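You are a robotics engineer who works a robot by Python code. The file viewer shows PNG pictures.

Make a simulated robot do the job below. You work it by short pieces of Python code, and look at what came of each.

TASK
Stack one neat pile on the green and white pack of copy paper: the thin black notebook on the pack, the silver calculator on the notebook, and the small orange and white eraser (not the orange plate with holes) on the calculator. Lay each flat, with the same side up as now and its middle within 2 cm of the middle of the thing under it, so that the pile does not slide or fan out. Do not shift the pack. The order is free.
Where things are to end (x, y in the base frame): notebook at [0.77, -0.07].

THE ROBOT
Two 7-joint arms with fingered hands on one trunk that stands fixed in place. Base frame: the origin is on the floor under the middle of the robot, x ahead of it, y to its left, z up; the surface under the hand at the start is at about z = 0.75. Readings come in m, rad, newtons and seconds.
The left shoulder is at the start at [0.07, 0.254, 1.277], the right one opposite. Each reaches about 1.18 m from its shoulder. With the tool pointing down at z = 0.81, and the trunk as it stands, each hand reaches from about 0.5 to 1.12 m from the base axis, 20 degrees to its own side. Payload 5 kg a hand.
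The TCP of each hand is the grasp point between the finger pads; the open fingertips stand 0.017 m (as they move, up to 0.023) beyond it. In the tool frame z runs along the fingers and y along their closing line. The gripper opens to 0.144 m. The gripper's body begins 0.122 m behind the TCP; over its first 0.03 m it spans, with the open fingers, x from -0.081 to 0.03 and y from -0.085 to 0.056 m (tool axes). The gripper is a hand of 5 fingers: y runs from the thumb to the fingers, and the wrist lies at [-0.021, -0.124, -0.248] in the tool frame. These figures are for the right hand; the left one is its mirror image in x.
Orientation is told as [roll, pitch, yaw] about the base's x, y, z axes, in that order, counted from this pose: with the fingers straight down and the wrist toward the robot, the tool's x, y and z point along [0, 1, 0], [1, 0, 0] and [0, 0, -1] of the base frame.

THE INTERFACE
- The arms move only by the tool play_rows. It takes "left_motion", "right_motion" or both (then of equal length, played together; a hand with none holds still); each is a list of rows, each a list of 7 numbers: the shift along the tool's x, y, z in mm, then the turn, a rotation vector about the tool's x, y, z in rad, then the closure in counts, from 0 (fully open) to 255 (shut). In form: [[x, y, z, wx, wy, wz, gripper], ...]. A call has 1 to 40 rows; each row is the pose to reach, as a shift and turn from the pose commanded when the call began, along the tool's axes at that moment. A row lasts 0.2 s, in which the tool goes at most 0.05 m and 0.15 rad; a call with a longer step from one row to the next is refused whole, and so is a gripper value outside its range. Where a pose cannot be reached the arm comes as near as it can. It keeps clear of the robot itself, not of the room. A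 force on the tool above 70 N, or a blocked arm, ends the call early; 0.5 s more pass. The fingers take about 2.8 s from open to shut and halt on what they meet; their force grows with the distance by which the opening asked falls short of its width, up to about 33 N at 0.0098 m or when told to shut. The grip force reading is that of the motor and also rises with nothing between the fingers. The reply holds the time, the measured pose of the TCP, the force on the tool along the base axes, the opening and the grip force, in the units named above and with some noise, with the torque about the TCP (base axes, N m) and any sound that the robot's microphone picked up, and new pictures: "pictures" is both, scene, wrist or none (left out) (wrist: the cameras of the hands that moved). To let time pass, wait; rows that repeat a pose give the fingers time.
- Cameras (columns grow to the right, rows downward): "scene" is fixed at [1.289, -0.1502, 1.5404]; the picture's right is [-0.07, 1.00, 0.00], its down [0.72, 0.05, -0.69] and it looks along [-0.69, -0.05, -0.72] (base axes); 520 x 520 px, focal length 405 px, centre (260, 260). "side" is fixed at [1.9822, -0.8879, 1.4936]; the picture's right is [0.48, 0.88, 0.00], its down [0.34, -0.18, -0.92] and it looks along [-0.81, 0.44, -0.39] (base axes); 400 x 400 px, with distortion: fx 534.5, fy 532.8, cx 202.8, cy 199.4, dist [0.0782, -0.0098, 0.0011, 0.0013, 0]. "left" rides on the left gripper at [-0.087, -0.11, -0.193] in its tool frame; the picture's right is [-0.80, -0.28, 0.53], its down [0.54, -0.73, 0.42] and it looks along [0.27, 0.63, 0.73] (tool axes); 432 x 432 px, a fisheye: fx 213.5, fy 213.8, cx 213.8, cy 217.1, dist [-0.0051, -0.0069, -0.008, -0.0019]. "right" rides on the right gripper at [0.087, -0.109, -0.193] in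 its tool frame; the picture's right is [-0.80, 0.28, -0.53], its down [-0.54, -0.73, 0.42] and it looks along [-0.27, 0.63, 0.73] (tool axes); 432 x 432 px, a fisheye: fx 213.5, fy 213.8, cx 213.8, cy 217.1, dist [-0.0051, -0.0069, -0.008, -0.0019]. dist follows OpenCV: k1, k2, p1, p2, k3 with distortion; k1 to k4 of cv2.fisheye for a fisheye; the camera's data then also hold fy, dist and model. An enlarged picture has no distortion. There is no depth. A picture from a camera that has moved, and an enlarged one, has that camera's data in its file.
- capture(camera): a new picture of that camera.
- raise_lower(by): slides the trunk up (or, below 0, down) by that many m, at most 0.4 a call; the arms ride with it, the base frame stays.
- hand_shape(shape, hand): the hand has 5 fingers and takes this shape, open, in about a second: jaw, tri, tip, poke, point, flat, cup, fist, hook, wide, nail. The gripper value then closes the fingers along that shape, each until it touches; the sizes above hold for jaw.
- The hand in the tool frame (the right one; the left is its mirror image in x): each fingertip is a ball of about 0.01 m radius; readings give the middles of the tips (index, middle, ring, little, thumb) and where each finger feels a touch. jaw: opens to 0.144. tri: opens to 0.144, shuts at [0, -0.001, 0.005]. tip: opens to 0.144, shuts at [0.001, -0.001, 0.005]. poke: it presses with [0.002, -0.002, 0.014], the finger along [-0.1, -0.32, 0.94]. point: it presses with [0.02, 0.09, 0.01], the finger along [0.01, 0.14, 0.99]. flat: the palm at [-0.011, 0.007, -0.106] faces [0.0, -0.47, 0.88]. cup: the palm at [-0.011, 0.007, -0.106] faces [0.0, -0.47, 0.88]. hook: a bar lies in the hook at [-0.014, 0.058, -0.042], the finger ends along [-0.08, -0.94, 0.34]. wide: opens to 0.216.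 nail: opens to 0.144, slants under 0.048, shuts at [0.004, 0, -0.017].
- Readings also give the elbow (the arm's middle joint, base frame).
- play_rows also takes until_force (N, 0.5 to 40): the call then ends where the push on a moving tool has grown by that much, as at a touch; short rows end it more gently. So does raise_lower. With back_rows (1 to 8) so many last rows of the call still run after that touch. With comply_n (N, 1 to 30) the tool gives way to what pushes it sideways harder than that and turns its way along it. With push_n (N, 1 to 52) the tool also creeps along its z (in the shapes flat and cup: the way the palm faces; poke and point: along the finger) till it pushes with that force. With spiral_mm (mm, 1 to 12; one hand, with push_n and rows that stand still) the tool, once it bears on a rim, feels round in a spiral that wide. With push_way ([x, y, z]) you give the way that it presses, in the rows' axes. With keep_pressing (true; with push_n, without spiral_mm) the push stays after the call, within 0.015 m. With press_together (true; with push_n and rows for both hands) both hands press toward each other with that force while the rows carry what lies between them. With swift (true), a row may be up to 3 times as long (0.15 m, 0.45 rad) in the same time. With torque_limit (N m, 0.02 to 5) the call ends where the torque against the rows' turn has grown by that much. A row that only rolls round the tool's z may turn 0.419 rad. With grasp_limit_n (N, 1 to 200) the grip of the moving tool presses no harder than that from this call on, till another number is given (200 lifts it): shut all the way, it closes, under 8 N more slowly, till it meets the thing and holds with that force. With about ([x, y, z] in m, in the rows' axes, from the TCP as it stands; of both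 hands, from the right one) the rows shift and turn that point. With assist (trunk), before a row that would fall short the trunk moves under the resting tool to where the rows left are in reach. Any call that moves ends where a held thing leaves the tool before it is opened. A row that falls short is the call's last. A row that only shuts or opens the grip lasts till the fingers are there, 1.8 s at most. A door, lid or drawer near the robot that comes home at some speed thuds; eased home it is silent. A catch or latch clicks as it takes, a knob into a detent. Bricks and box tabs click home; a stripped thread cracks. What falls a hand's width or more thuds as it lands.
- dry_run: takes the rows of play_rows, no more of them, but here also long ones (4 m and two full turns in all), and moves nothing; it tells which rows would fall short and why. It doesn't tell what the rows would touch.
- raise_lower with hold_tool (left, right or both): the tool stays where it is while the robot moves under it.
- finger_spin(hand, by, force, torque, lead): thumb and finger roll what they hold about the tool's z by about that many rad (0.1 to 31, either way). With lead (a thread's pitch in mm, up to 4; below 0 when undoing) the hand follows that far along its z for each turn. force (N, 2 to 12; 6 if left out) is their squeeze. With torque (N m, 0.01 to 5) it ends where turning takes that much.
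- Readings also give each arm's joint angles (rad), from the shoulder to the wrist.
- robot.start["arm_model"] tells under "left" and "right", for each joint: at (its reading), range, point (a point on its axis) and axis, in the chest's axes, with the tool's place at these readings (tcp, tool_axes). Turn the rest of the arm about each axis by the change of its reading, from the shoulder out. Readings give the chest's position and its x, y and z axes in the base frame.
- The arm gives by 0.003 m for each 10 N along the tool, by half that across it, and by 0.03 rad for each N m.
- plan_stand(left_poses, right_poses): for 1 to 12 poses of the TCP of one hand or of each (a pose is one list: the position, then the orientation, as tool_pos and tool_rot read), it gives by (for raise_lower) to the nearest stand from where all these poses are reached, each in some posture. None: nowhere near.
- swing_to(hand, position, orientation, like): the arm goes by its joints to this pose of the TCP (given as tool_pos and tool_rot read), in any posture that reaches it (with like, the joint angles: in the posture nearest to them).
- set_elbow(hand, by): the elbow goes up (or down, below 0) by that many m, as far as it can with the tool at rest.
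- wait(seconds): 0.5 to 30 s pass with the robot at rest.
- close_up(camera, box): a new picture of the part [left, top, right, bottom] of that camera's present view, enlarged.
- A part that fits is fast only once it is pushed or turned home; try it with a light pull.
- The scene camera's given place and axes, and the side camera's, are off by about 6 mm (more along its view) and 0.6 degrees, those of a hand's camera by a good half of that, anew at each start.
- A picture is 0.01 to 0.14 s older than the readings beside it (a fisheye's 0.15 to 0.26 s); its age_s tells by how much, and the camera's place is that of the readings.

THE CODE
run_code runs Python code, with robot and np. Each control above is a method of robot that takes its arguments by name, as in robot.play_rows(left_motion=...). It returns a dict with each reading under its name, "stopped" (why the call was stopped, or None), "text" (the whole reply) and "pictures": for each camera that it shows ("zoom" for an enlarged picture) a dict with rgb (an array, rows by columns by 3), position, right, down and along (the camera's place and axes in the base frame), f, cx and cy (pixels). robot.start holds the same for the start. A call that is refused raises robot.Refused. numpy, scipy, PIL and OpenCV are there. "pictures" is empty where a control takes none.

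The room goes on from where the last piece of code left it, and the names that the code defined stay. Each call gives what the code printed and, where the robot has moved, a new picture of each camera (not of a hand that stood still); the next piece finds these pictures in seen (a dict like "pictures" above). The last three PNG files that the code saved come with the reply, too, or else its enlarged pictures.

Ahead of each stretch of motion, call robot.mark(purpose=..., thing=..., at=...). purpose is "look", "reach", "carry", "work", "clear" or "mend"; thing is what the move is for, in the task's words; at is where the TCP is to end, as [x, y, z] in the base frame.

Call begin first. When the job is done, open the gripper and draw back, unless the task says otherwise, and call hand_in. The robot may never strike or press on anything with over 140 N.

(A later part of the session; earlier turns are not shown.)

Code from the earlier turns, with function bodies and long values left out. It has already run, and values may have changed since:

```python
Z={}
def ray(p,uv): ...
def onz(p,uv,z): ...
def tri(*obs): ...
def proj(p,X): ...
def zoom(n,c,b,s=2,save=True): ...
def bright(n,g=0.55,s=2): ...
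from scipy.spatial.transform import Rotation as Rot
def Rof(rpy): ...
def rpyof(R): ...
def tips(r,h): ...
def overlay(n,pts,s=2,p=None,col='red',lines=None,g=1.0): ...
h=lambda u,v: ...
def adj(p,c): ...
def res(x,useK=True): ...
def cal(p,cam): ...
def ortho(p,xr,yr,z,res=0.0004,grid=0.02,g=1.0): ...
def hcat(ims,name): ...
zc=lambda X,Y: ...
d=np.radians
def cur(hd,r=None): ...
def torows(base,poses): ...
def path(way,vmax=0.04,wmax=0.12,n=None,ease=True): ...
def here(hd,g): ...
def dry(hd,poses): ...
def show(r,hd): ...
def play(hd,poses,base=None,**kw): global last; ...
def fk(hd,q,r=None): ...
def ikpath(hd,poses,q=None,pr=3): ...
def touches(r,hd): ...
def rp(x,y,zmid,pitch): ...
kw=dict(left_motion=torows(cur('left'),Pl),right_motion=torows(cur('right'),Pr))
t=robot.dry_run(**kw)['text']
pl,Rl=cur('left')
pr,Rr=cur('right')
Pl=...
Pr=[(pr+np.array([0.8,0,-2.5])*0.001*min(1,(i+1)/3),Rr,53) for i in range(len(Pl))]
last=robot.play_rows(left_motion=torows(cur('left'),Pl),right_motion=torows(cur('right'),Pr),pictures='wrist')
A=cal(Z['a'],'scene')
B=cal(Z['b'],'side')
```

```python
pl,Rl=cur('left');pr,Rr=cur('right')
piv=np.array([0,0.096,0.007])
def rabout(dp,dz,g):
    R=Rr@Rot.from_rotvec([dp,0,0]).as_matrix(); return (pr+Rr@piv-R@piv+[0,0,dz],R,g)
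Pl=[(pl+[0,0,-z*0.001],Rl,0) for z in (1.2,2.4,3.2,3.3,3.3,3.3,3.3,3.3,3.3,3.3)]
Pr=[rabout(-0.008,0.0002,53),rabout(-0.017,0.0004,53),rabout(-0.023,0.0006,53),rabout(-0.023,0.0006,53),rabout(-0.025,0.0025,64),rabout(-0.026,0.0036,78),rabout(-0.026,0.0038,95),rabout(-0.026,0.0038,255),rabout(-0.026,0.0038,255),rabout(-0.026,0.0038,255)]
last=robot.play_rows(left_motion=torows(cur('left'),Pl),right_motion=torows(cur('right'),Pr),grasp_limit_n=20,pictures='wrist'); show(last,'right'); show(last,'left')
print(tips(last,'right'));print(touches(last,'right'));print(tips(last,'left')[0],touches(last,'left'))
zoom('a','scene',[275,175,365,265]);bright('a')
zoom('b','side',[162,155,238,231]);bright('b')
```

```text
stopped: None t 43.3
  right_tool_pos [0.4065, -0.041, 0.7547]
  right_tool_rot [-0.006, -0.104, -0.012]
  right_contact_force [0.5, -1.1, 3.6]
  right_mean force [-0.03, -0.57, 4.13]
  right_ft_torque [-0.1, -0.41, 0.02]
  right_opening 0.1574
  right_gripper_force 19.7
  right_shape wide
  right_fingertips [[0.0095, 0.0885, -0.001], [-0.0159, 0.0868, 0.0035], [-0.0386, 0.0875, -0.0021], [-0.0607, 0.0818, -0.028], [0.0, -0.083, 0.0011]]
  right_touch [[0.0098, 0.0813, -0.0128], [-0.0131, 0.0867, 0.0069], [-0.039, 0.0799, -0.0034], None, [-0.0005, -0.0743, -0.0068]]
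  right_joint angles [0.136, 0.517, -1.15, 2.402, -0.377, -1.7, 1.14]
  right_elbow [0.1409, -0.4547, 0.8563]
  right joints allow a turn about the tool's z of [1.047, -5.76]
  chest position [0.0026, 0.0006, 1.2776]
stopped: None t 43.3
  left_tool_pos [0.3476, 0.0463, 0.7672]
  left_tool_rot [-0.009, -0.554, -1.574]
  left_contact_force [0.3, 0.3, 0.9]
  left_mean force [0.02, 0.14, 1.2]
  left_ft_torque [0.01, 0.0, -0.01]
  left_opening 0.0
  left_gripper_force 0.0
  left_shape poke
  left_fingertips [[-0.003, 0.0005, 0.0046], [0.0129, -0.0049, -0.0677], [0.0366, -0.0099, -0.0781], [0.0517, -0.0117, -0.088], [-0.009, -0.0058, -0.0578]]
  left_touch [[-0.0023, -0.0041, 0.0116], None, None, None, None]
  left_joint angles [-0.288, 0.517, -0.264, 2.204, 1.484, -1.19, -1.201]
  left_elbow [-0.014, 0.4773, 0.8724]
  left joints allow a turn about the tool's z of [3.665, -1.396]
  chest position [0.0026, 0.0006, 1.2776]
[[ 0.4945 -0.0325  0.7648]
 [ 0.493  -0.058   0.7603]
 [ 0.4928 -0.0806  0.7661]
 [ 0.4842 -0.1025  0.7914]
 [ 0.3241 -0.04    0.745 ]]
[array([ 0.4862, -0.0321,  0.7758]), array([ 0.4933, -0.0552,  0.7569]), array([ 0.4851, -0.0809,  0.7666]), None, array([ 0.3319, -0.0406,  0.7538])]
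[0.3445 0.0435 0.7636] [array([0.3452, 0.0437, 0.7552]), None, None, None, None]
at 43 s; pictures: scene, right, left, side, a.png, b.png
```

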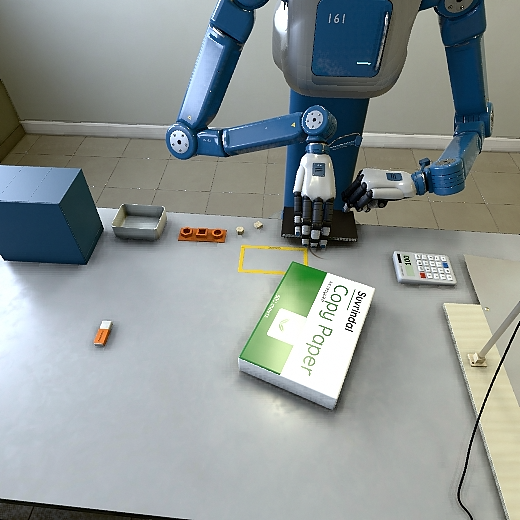

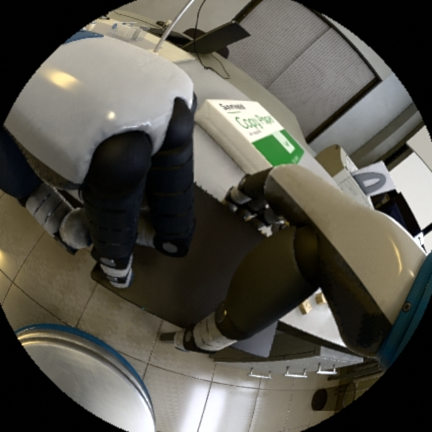

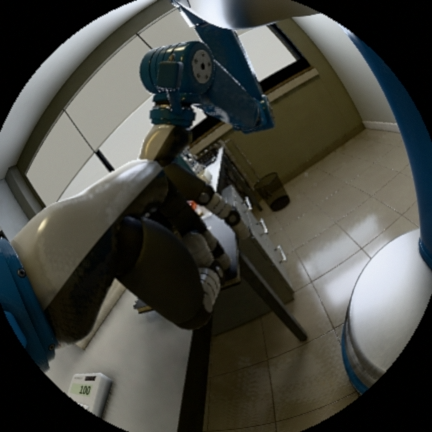

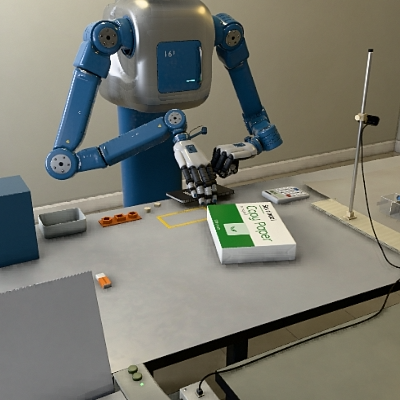

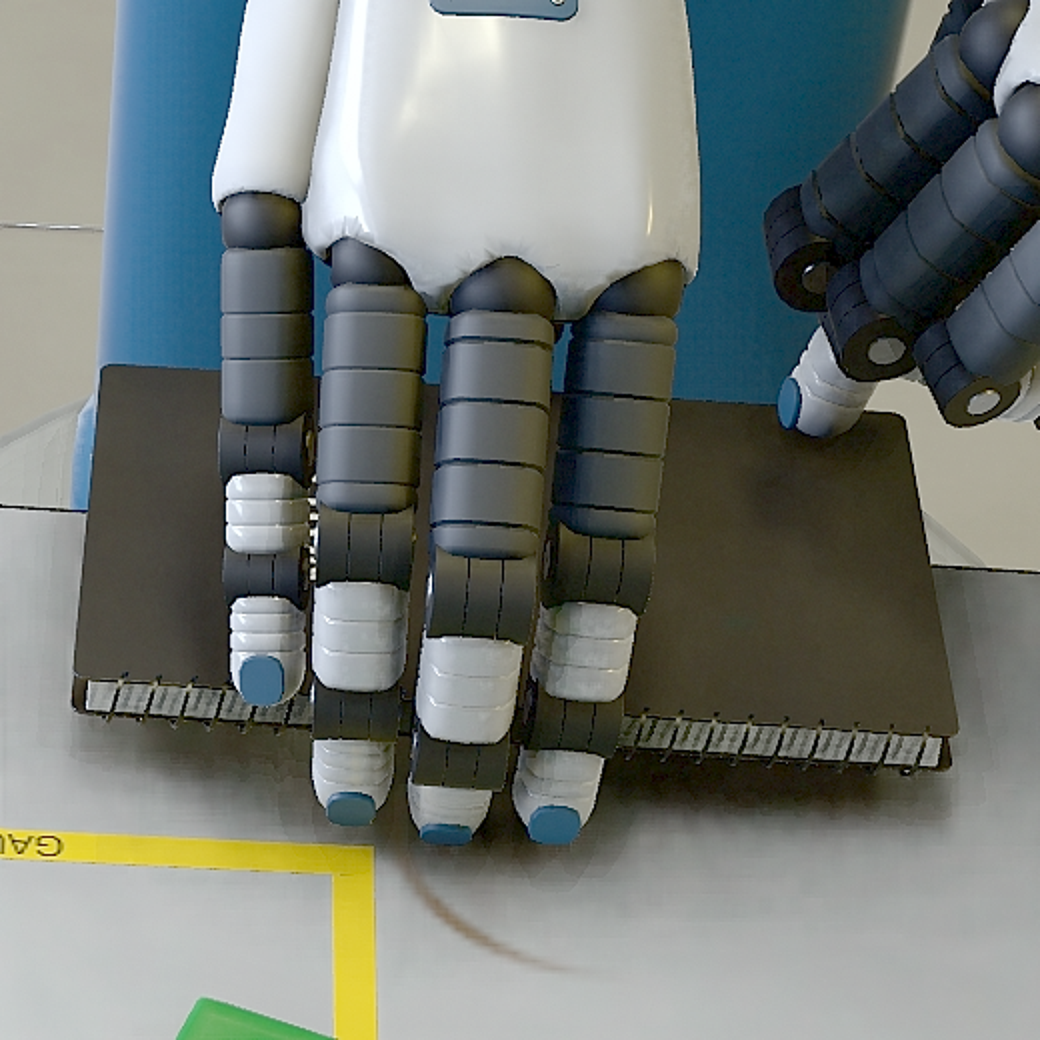

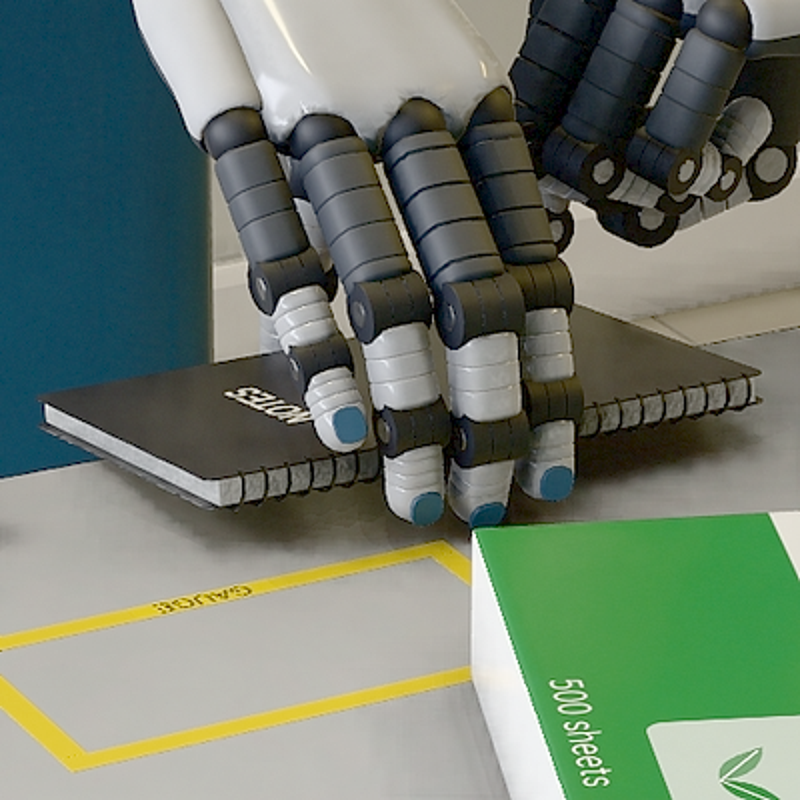

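```python
robot.mark(purpose='carry',thing='thin black notebook',at=[0.768,-0.074,0.818])
Pl=path([here('left',0),[0.349,0.062,0.792,0,d(-32),d(-90),0],[0.375,0.14,0.835,0,d(-30),d(-84),0],[0.42,0.19,0.85,0,d(-24),d(-68),0]],n=9)
pr,Rr=cur('right')
H=here('right',255);H[4]=-0.092;H[2]-=0.0008
Pr=[(np.array(H[:3]),Rof(H[3:6]),255)]+path([H,[0.412,-0.041,0.768,-0.004,-0.04,-0.012,255],[0.452,-0.041,0.785,-0.002,0.04,-0.012,255]],n=8)
rr=torows((np.array(H[:3]),Rof(H[3:6])),Pr)
kw=dict(left_motion=torows(cur('left'),Pl),right_motion=rr)
t=robot.dry_run(**kw)['text'];print(t)
if 'fall short' not in t:
    last=robot.play_rows(**kw,pictures='wrist'); show(last,'right'); show(last,'left')
    print(tips(last,'right'));print(touches(last,'right'))
    zoom('a','scene',[275,175,365,265]);bright('a')
    zoom('b','side',[162,155,238,231]);bright('b')
```

```text
every row is in reach
left fingertips at the last pose, as now bent (base frame): [[0.418, 0.187, 0.847], [0.42, 0.225, 0.91], [0.438, 0.242, 0.918], [0.45, 0.253, 0.926], [0.401, 0.213, 0.902]]
right fingertips at the last pose, as now bent (base frame): [[0.539, -0.033, 0.781], [0.537, -0.058, 0.777], [0.538, -0.081, 0.782], [0.532, -0.103, 0.808], [0.367, -0.04, 0.787]]
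stopped: None t 45.6
  right_tool_pos [0.4513, -0.0411, 0.7836]
  right_tool_rot [0.0, 0.044, -0.016]
  right_contact_force [1.0, 0.2, -2.9]
  right_ft_torque [-0.01, 0.05, 0.03]
  right_opening 0.1555
  right_gripper_force 20.0
  right_shape wide
  right_fingertips [[0.0088, 0.0907, -0.0013], [-0.0162, 0.0862, 0.0021], [-0.039, 0.0873, -0.0019], [-0.0607, 0.0818, -0.028], [0.0002, -0.0843, 0.0008]]
  right_touch [[0.0101, 0.0802, -0.0136], [-0.0157, 0.0809, -0.0024], [-0.0393, 0.0799, -0.0034], None, [0.0, -0.0754, -0.0074]]
  right_joint angles [0.241, 0.449, -0.99, 2.37, -0.082, -1.81, 1.047]
  right_elbow [0.1922, -0.4297, 0.8591]
  right joints allow a turn about the tool's z of [0.698, -4.887]
  chest position [0.0022, 0.0014, 1.2777]
stopped: None t 45.6
  left_tool_pos [0.4215, 0.1892, 0.849]
  left_tool_rot [-0.001, -0.424, -1.186]
  left_contact_force [-0.5, 0.2, -0.1]
  left_ft_torque [0.0, -0.01, 0.03]
  left_opening 0.0
  left_gripper_force 0.2
  left_shape poke
  left_fingertips [[-0.0029, 0.0, 0.0038], [0.0129, -0.0049, -0.0677], [0.0366, -0.0099, -0.0781], [0.0517, -0.0117, -0.088], [-0.009, -0.0058, -0.0578]]
  left_joint angles [-0.389, 0.651, 0.106, 2.365, 1.442, -1.107, -0.852]
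  left_elbow [-0.0362, 0.5379, 0.9214]
  left joints allow a turn about the tool's z of [3.316, -0.524]
  chest position [0.0022, 0.0014, 1.2777]
[[ 0.5421 -0.0338  0.7809]
 [ 0.5371 -0.0587  0.7777]
 [ 0.538  -0.0815  0.7817]
 [ 0.5333 -0.1031  0.808 ]
 [ 0.3671 -0.0396  0.7865]]
[array([ 0.5322, -0.0323,  0.7937]), array([ 0.532 , -0.0581,  0.7824]), array([ 0.5306, -0.0817,  0.7835]), None, array([ 0.3763, -0.0399,  0.7943])]
at 46 s; pictures: scene, right, left, side, a.png, b.png
```

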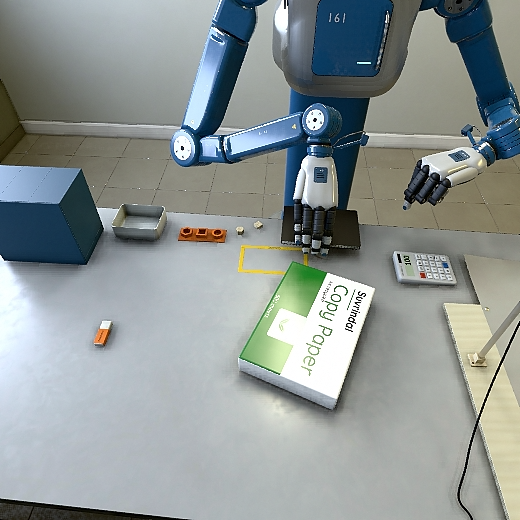

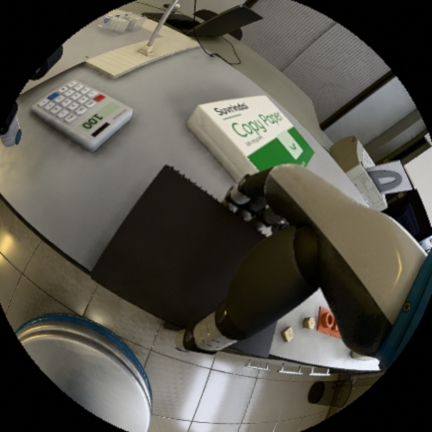

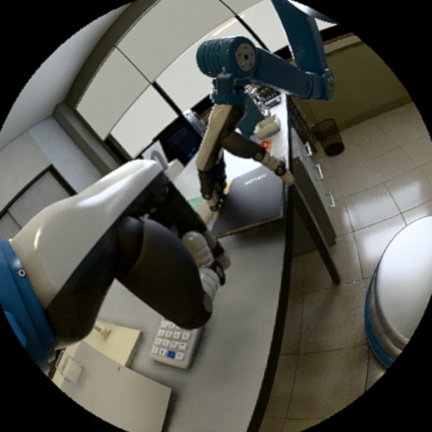

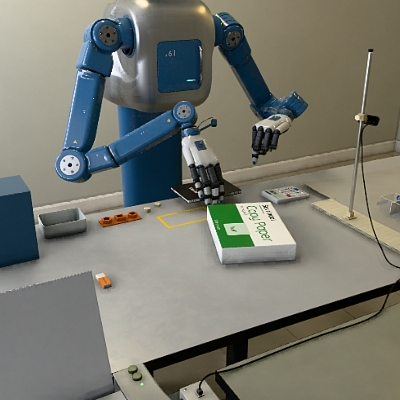

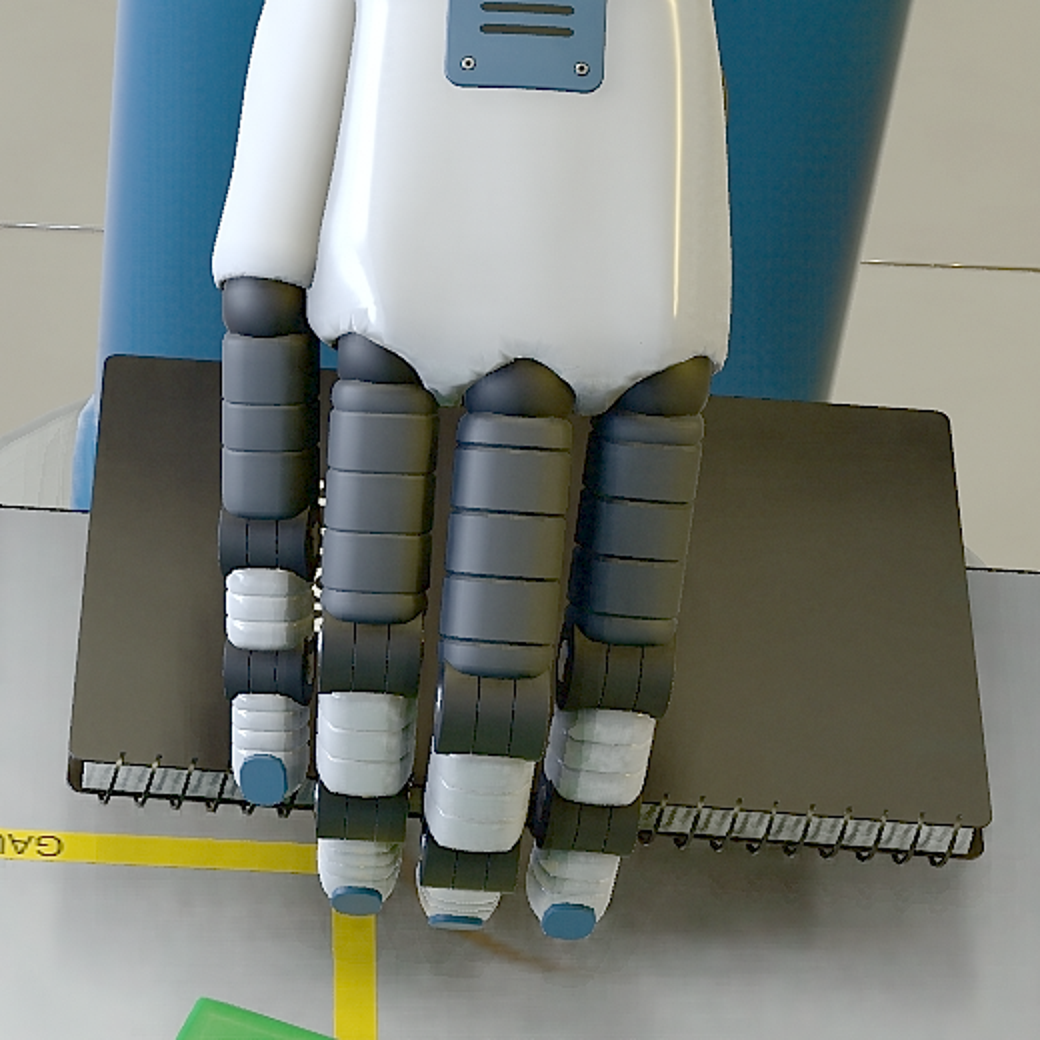

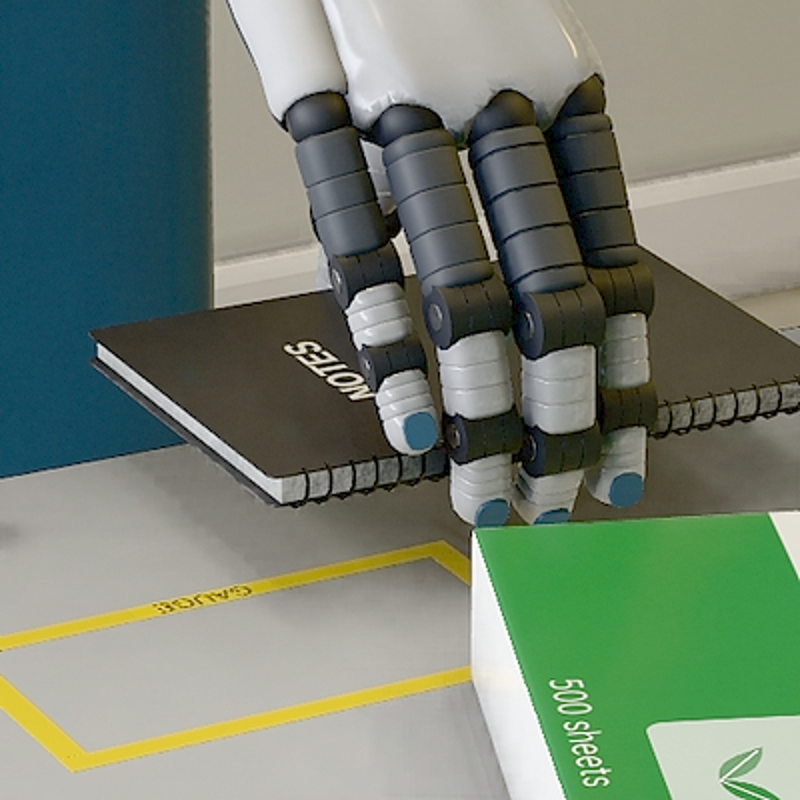

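```python
A=cal(Z['a'],'scene');B=cal(Z['b'],'side')
c1=tri((A,h(68,755)),(B,h(274,477)));c2=tri((A,h(105,353)),(B,h(86,332)));print(c1,c2)
for uv in [(68,755),(105,353),(947,412),(992,828)]: print(onz(A,h(*uv),0.7955))
ortho(cal(last['pictures']['right'],'right'),(0.32,0.60),(-0.18,0.10),0.794,0.0004,g=0.6).save('o1.png')
```

```text
(array([ 0.5197, -0.1493,  0.7974]), [0.0006, 0.0006]) (array([ 0.3715, -0.1448,  0.7948]), [0.0002, 0.0002])
[ 0.517  -0.1497  0.7955]
[ 0.3721 -0.1449  0.7955]
[0.3816 0.0628 0.7955]
[0.5272 0.0588 0.7955]
at 46 s; pictures: o1.png
```

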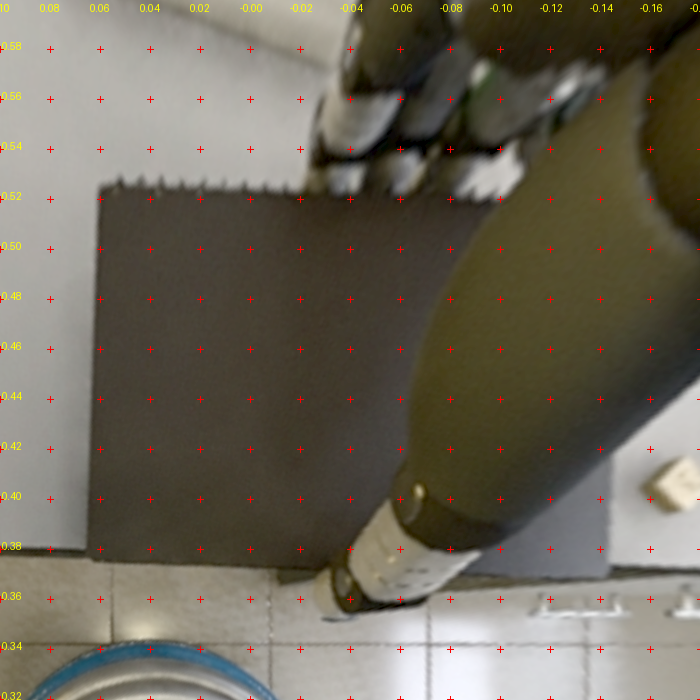

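```python
H=here('right',255); H[2]+=0.0008
P=path([H,[0.464,-0.042,0.822,0,0.044,d(-0.5),255],[0.50,-0.046,0.838,0,0.044,d(5),255],[0.73,-0.068,0.838,0,0.025,d(63),255],[0.769,-0.0723,0.823,0,-0.012,d(69.9),255]],vmax=0.03,wmax=0.105)
r=play('right',P,base=(np.array(H[:3]),Rof(H[3:6])),pictures='wrist')
print(tips(last,'right'));print(touches(last,'right'))
zoom('a','scene',[225,250,390,415]);
zoom('b','side',[195,170,305,280]);
```

```text
stopped: None t 49.3
  right_tool_pos [0.7687, -0.0718, 0.8228]
  right_tool_rot [0.003, -0.012, 1.219]
  right_contact_force [-0.5, -1.1, -2.5]
  right_ft_torque [0.03, 0.02, 0.03]
  right_opening 0.1569
  right_gripper_force 20.1
  right_shape wide
  right_fingertips [[0.0091, 0.0893, -0.002], [-0.0162, 0.0862, 0.0021], [-0.039, 0.0873, -0.0019], [-0.0607, 0.0818, -0.028], [0.0002, -0.0843, 0.0008]]
  right_touch [[0.0096, 0.0812, -0.0114], [-0.0161, 0.0802, -0.0031], [-0.0389, 0.08, -0.0023], None, [0.0007, -0.0743, -0.0067]]
  right_joint angles [0.794, 0.478, -0.799, 1.517, 1.201, -1.234, -0.56]
  right_elbow [0.3912, -0.4475, 0.994]
  right joints allow a turn about the tool's z of [2.443, -2.443]
  chest position [0.0058, 0.001, 1.2782]
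[[ 0.7909  0.0151  0.8259]
 [ 0.8136  0.0036  0.8217]
 [ 0.8354 -0.0033  0.8256]
 [ 0.8538 -0.0163  0.8516]
 [ 0.7395 -0.1509  0.821 ]]
[array([0.7877, 0.0076, 0.8352]), array([ 0.8114, -0.0021,  0.8268]), array([ 0.8328, -0.0101,  0.8259]), None, array([ 0.7424, -0.1414,  0.8286])]
at 49 s; pictures: scene, right, side, a.png, b.png
```

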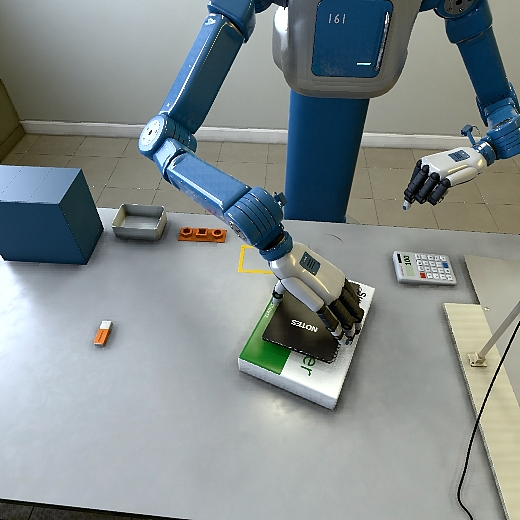

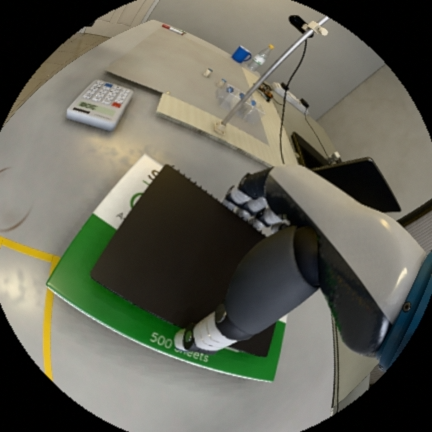

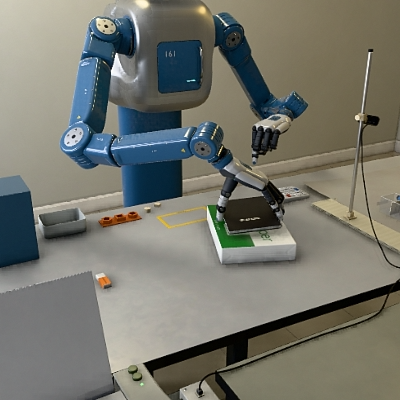

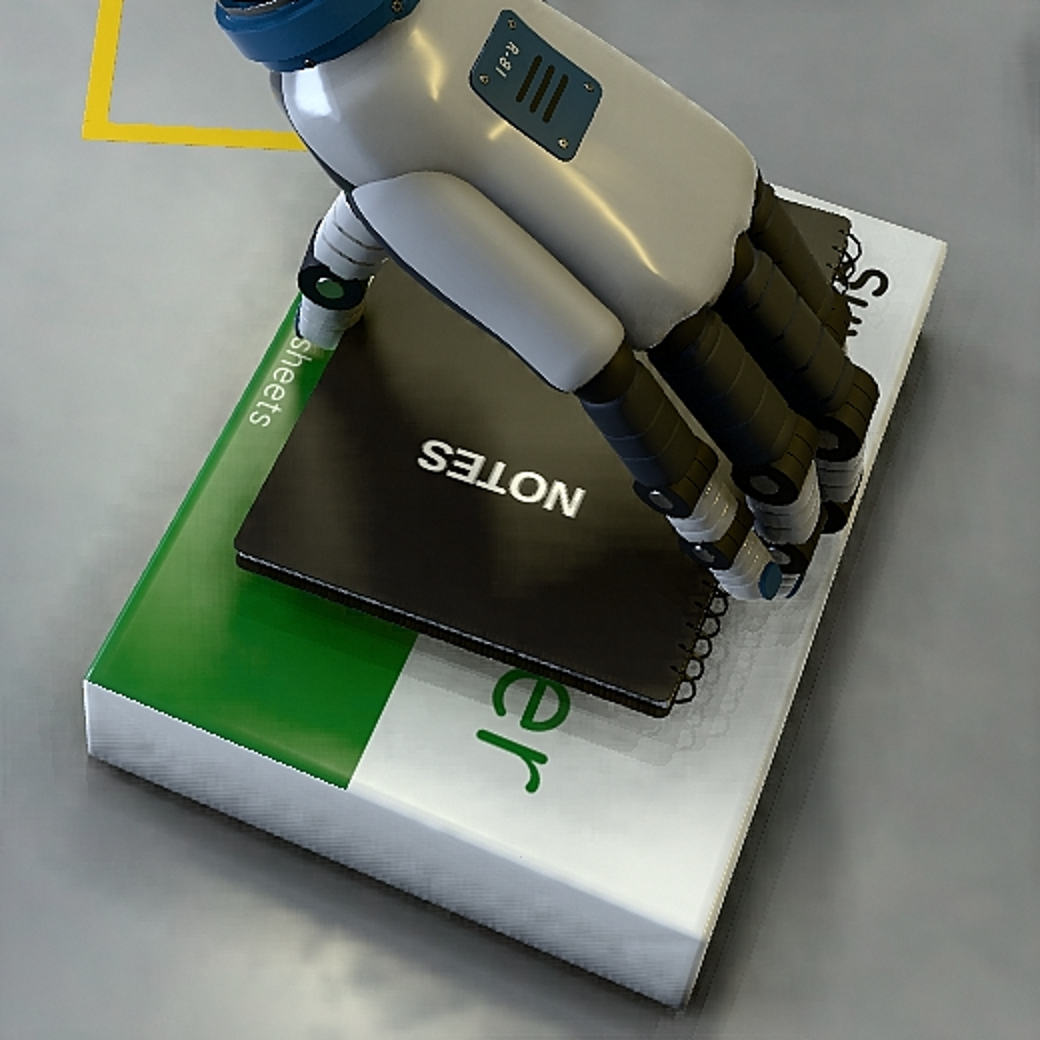

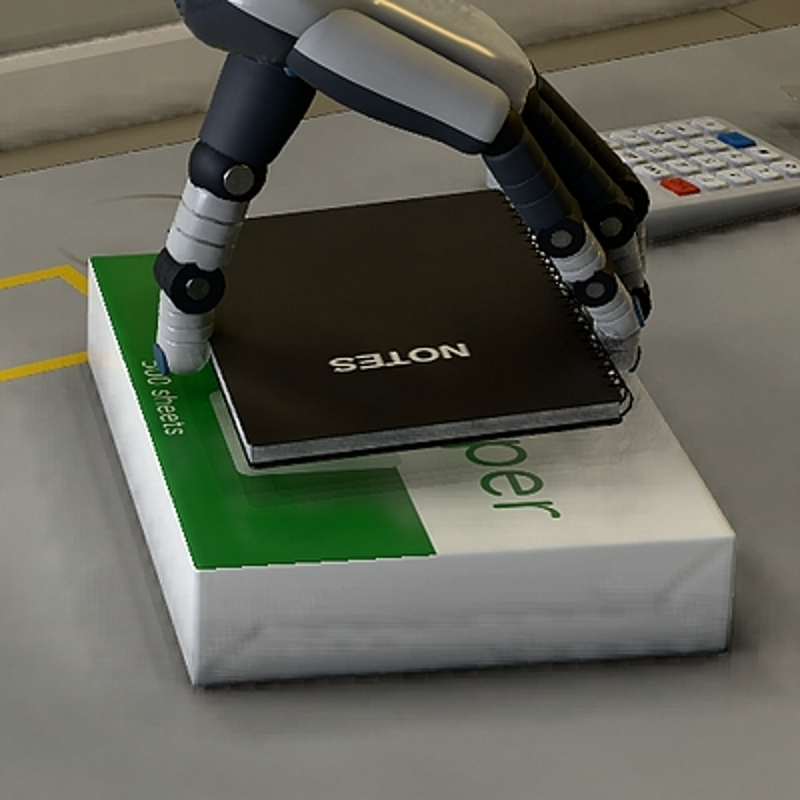

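```python
A=cal(Z['a'],'scene');B=cal(Z['b'],'side')
cs=[tri((A,h(*a)),(B,h(*b)))[0] for a,b in [((232,546),(251,444)),((673,703),(625,400)),((851,217),(502,187))]]
print(cs,'centre',(cs[0]+cs[2])/2,'angle',np.degrees(np.arctan2(*(cs[1]-cs[2])[[1,0]])))
p0,Rb=cur('right')
P=[(p0+[0,0,-z*0.001],Rb,255) for z in (3,6,8,9.5,11,12.5,14,15.5)]
r=play('right',P,until_force=2.5)
print(tips(last,'right'));print(touches(last,'right'))
```

```text
[array([ 0.836 , -0.1801,  0.8266]), array([ 0.8883, -0.0412,  0.8349]), array([0.6957, 0.0321, 0.8411])] centre [ 0.7659 -0.074   0.8339] angle -20.832347325401646
stopped: stopped in row 6 (right hand): the force on the tool changed by as much as was asked; the commanded pose now lies on the row's line, as far along as the tool got t 51.0
  right_tool_pos [0.769, -0.0718, 0.8149]
  right_tool_rot [-0.002, -0.016, 1.218]
  right_contact_force [-0.1, 0.1, -1.3]
  right_ft_torque [0.0, -0.06, -0.03]
  right_opening 0.1568
  right_gripper_force 19.7
  right_shape wide
  right_fingertips [[0.0091, 0.0893, -0.002], [-0.0162, 0.0862, 0.0021], [-0.039, 0.0873, -0.0019], [-0.0607, 0.0818, -0.028], [0.0002, -0.0843, 0.0008]]
  right_touch [[0.0101, 0.0815, -0.0113], [-0.0149, 0.0819, -0.0003], [-0.0387, 0.0798, -0.003], None, [0.0002, -0.0755, -0.0063]]
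  right_joint angles [0.785, 0.478, -0.803, 1.511, 1.194, -1.222, -0.567]
  right_elbow [0.3913, -0.4483, 0.9926]
  right joints allow a turn about the tool's z of [2.443, -2.443]
  chest position [0.0055, 0.0011, 1.2782]
[[ 0.7913  0.0151  0.8183]
 [ 0.814   0.0035  0.8142]
 [ 0.8357 -0.0034  0.8183]
 [ 0.854  -0.0164  0.8443]
 [ 0.7397 -0.1508  0.8128]]
[array([0.7876, 0.008 , 0.8275]), array([ 0.8113, -0.0001,  0.8165]), array([ 0.8329, -0.0103,  0.8193]), None, array([ 0.7427, -0.1427,  0.82  ])]
at 51 s; pictures: scene, right, side
```

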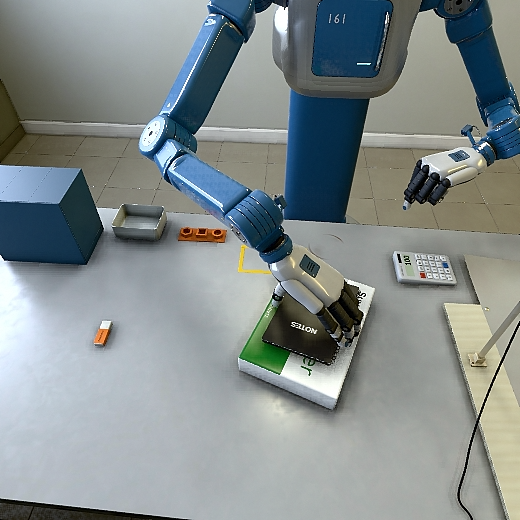

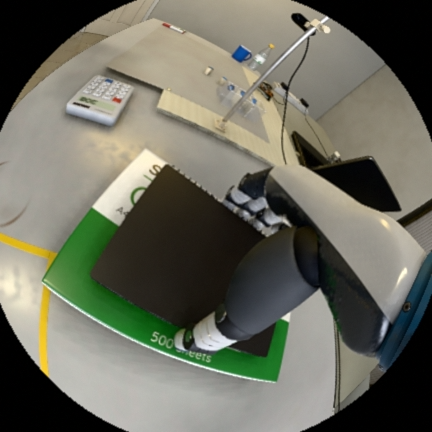

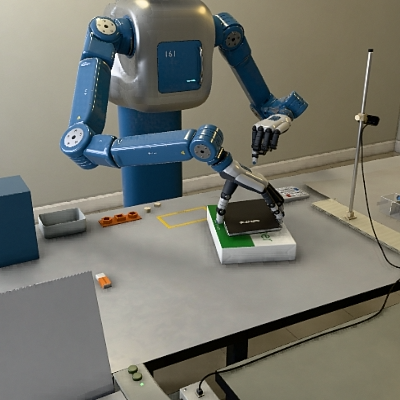

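```python
robot.mark(purpose='clear',thing='thin black notebook',at=[0.769,-0.072,0.815])
rows=[[0,0,0,0,0,0,g] for g in (78,73,68,63,56,48,42)]
last=robot.play_rows(right_motion=rows,pictures='wrist'); show(last,'right')
print(tips(last,'right'));print(touches(last,'right'))
zoom('a','scene',[225,250,390,415]);
zoom('b','side',[195,170,305,280]);
```

```text
stopped: None t 53.5
  right_tool_pos [0.769, -0.0714, 0.8148]
  right_tool_rot [-0.002, -0.016, 1.218]
  right_contact_force [0.4, 0.0, 0.2]
  right_mean force [-0.35, -0.1, -0.71]
  right_ft_torque [-0.02, 0.0, 0.01]
  right_opening 0.1803
  right_gripper_force 0.0
  right_shape wide
  right_fingertips [[0.0085, 0.0987, -0.0066], [-0.0166, 0.0996, -0.007], [-0.0385, 0.1015, -0.0117], [-0.0604, 0.0962, -0.0377], [-0.0005, -0.1007, -0.0088]]
  right_joint angles [0.787, 0.476, -0.803, 1.51, 1.192, -1.222, -0.567]
  right_elbow [0.3924, -0.4463, 0.9901]
  right joints allow a turn about the tool's z of [2.443, -2.443]
  chest position [0.0053, 0.0011, 1.2782]
[[ 0.7951  0.0241  0.823 ]
 [ 0.8189  0.0162  0.8234]
 [ 0.8401  0.0104  0.8282]
 [ 0.8586 -0.0025  0.8542]
 [ 0.7346 -0.1662  0.822 ]]
[]
at 53 s; pictures: scene, right, side, a.png, b.png
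```

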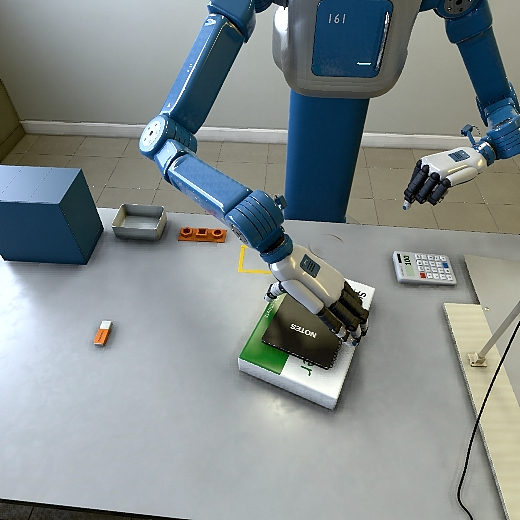

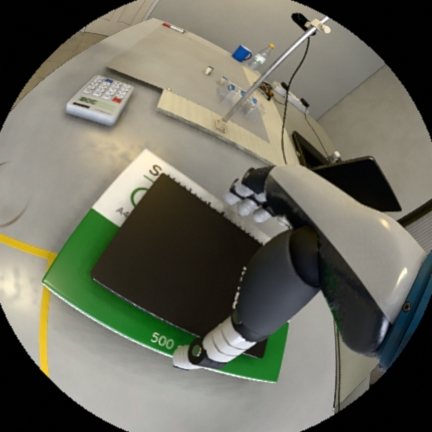

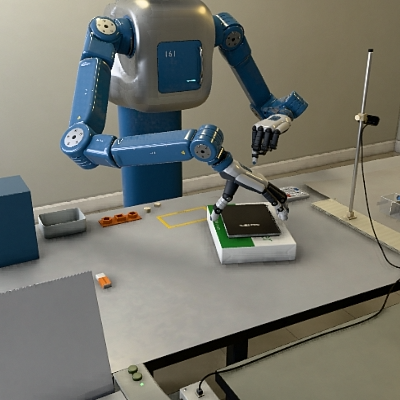

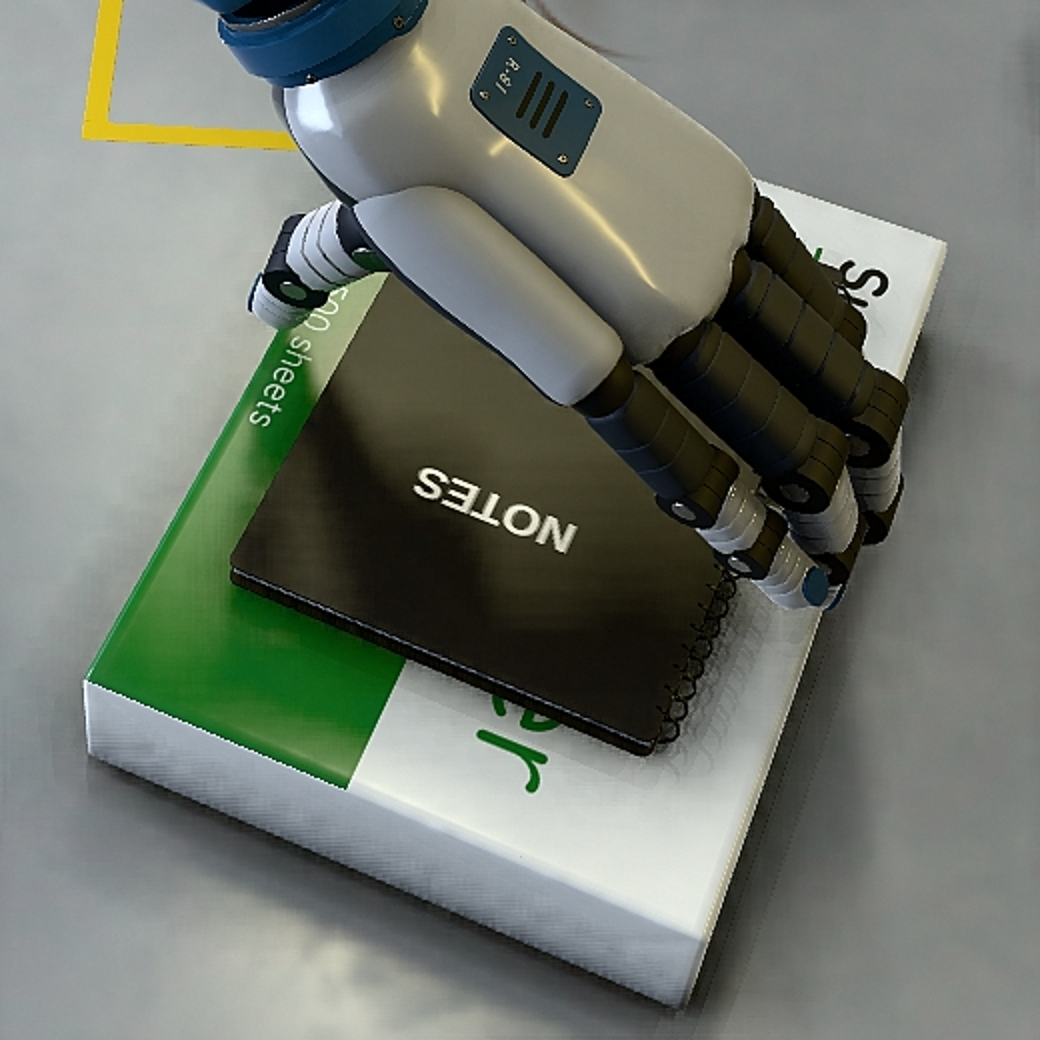

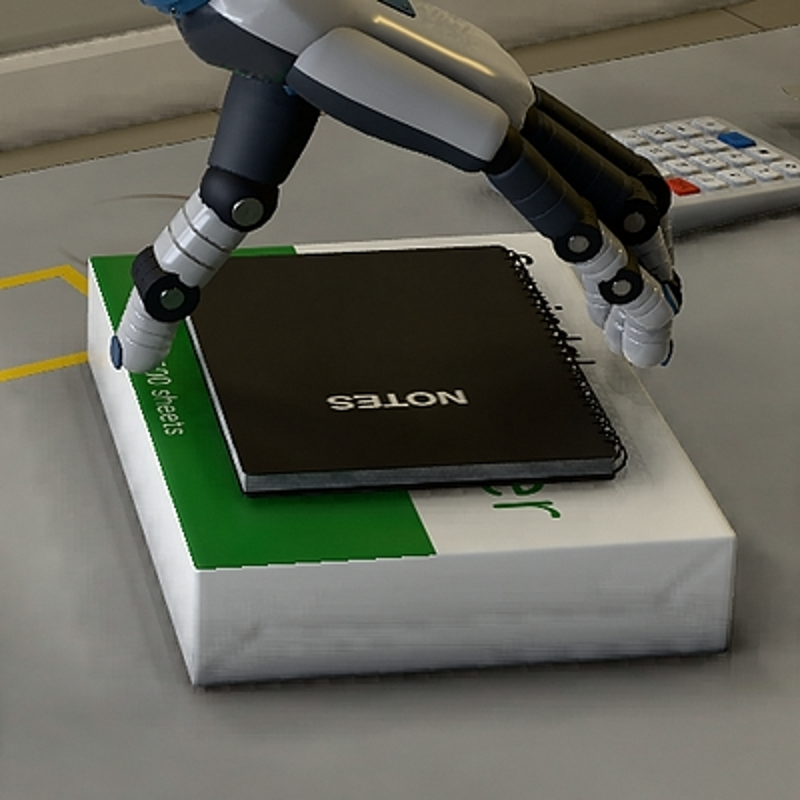

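```python
A=cal(Z['a'],'scene');B=cal(Z['b'],'side')
cs=[tri((A,h(*a)),(B,h(*b)))[0] for a,b in [((228,567),(244,473)),((655,744),(614,457))]];print(cs)
H=here('right',42)
Pr=path([H,[0.770,-0.085,0.862,0,0,d(70),50],[0.795,-0.42,0.875,0,0,d(85),60],[0.8065,-0.542,0.845,0,0,d(90),60]],0.045,0.12)
dry('right',Pr+[(np.array([0.8065,-0.542,z]),Pr[-1][1],60) for z in (0.8,0.77,0.745)]);ikpath('right',Pr+[(np.array([0.8065,-0.542,z]),Pr[-1][1],60) for z in (0.8,0.77,0.745)])
H=here('left',0)
Pl=path([H,[0.50,0.21,0.845,0,d(-10),d(-28),0],[0.5595,0.218,0.825,0,0,0,0]],0.04,0.125)
dry('left',Pl);
```

```text
[array([ 0.8354, -0.1819,  0.8138]), array([ 0.8886, -0.0443,  0.8106])]
right 17 right hand would fall short: row 17 (row 17: the arm is stretched; short by 0.01 m and 0.0 rad; the last pose is in reach with the trunk moved by -0.05 m; with assist the robot looks for a place from which the rows are in reach)
right fingertips at the last pose, as now bent (base frame): [[0.797, -0.444, 0.753], [0.822, -0.443, 0.753], [0.845, -0.442, 0.758], [0.867, -0.447, 0.784], [0.807, -0.644, 0.755]]
0 [ 0.769 -0.074  0.83 ] elbow [ 0.394 -0.443  1.001] wrist [ 0.745 -0.2    1.077] [ 0.8   0.47 -0.8   1.49  1.2  -1.24 -0.57] 0.0
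3 [ 0.776 -0.169  0.87 ] elbow [ 0.385 -0.492  1.03 ] wrist [ 0.761 -0.294  1.118] [ 0.84  0.59 -0.73  1.48  1.35 -1.34 -0.73] 0.0
6 [ 0.786 -0.302  0.874] elbow [ 0.369 -0.534  1.056] wrist [ 0.784 -0.428  1.122] [ 0.86  0.69 -0.67  1.32  1.51 -1.45 -1.05] 0.0
9 [ 0.796 -0.434  0.874] elbow [ 0.376 -0.551  1.09 ] wrist [ 0.808 -0.559  1.123] [ 0.94  0.74 -0.65  1.04  1.59 -1.6  -1.4 ] 0.0
12 [ 0.805 -0.532  0.848] elbow [ 0.412 -0.531  1.125] wrist [ 0.826 -0.656  1.097] [ 1.07  0.69 -0.69  0.62  1.55 -1.69 -1.76] 0.0
15 [ 0.806 -0.542  0.77 ] elbow [ 0.462 -0.467  1.144] wrist [ 0.827 -0.666  1.019] [ 1.18  0.53 -0.74  0.16  1.49 -1.62 -2.06] 0.001
16 [ 0.806 -0.542  0.745] elbow [ 0.466 -0.457  1.14 ] wrist [ 0.821 -0.662  0.998] [ 1.06  0.59 -0.69  0.36  1.5  -1.6  -1.97] 0.0094
left 13 every row is in reach
left fingertips at the last pose, as now bent (base frame): [[0.559, 0.216, 0.823], [0.554, 0.232, 0.894], [0.549, 0.255, 0.905], [0.547, 0.271, 0.915], [0.554, 0.21, 0.885]]
at 53 s; pictures: scene, side
```

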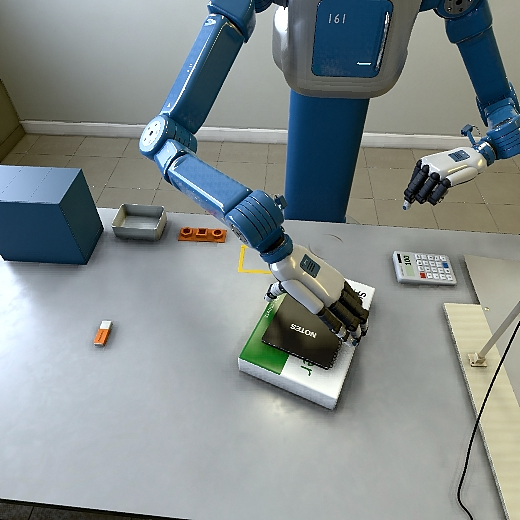

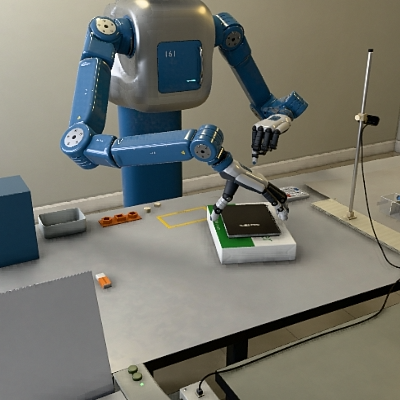

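```python
H=here('right',42)
Pr=path([H,[0.770,-0.085,0.862,0,0,d(70),50],[0.795,-0.42,0.875,d(-7),0,d(85),60],[0.8065,-0.542,0.84,d(-9),0,d(90),70]],0.045,0.12)
t=dry('right',Pr+[(np.array([0.8065,-0.542,z]),Pr[-1][1],60) for z in (0.8,0.77,0.735)])['text']
if 'fall short' not in t:
    robot.mark(purpose='clear',thing='thin black notebook',at=[0.8065,-0.542,0.84])
    r=play('right',Pr,pictures='wrist'); WR=r['pictures']['right']
    robot.mark(purpose='reach',thing='silver calculator',at=[0.5595,0.218,0.768])
    Pl=path([here('left',0),[0.50,0.21,0.845,0,d(-10),d(-28),0],[0.5595,0.218,0.825,0,0,0,0]],0.04,0.125)
    r=play('left',Pl)
    last=robot.hand_shape(shape='tri',hand='left'); show(last,'left')
    zoom('a','scene',[225,250,390,415],save=False)
    ortho(cal(Z['a'],'scene'),(0.58,0.96),(-0.25,0.11),0.8125,0.0005,g=0.7).save('o1.png')
```

```text
right 17 every row is in reach
right fingertips at the last pose, as now bent (base frame): [[0.796, -0.444, 0.741], [0.821, -0.443, 0.745], [0.843, -0.442, 0.754], [0.861, -0.447, 0.783], [0.805, -0.644, 0.745]]
stopped: None t 56.9
  right_tool_pos [0.8057, -0.5425, 0.8412]
  right_tool_rot [-0.154, 0.002, 1.573]
  right_contact_force [-0.2, 0.1, 0.2]
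  right_ft_torque [0.0, 0.02, -0.02]
  right_opening 0.1591
  right_gripper_force 0.1
  right_shape wide
  right_fingertips [[0.0079, 0.0882, 0.0004], [-0.0158, 0.0892, 0.0024], [-0.0395, 0.0895, -0.0044], [-0.0605, 0.0866, -0.0295], [-0.0002, -0.0894, -0.0013]]
  right_joint angles [0.923, 0.787, -0.592, 0.873, 1.585, -1.58, -1.758]
  right_elbow [0.3599, -0.569, 1.0942]
  right joints allow a turn about the tool's z of [3.491, -1.222]
  chest position [0.005, -0.0003, 1.2763]
stopped: None t 60.6
  left_tool_pos [0.561, 0.2222, 0.8253]
  left_tool_rot [0.0, -0.002, 0.003]
  left_contact_force [-0.4, 0.4, 0.9]
  left_ft_torque [0.01, 0.03, 0.0]
  left_opening 0.0
  left_gripper_force 0.0
  left_shape poke
  left_fingertips [[-0.0029, 0.0, 0.0038], [0.0129, -0.0049, -0.0677], [0.0366, -0.0099, -0.0781], [0.0517, -0.0117, -0.088], [-0.009, -0.0058, -0.0578]]
  left_joint angles [-0.012, 0.225, -0.147, 2.351, 0.086, -1.66, 0.264]
  left_elbow [0.0976, 0.3526, 0.8207]
  left joints allow a turn about the tool's z of [4.363, -1.047]
  chest position [0.0062, -0.0026, 1.277]
stopped: None t 61.5
  left_tool_pos [0.561, 0.2222, 0.8253]
  left_tool_rot [0.002, -0.002, 0.001]
  left_contact_force [-0.6, 0.5, -0.2]
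  left_ft_torque [-0.01, -0.03, 0.02]
  left_opening 0.1353
  left_gripper_force 0.0
  left_shape tri
  left_fingertips [[-0.0093, 0.0756, 0.0058], [0.0123, 0.0782, 0.0057], [0.0366, -0.0099, -0.0781], [0.0517, -0.0117, -0.088], [0.0003, -0.0792, 0.0044]]
  left_joint angles [-0.012, 0.225, -0.147, 2.351, 0.086, -1.66, 0.264]
  left_elbow [0.0976, 0.3526, 0.8207]
  chest position [0.0062, -0.0026, 1.277]
at 62 s; pictures: scene, right, left, side, o1.png
```

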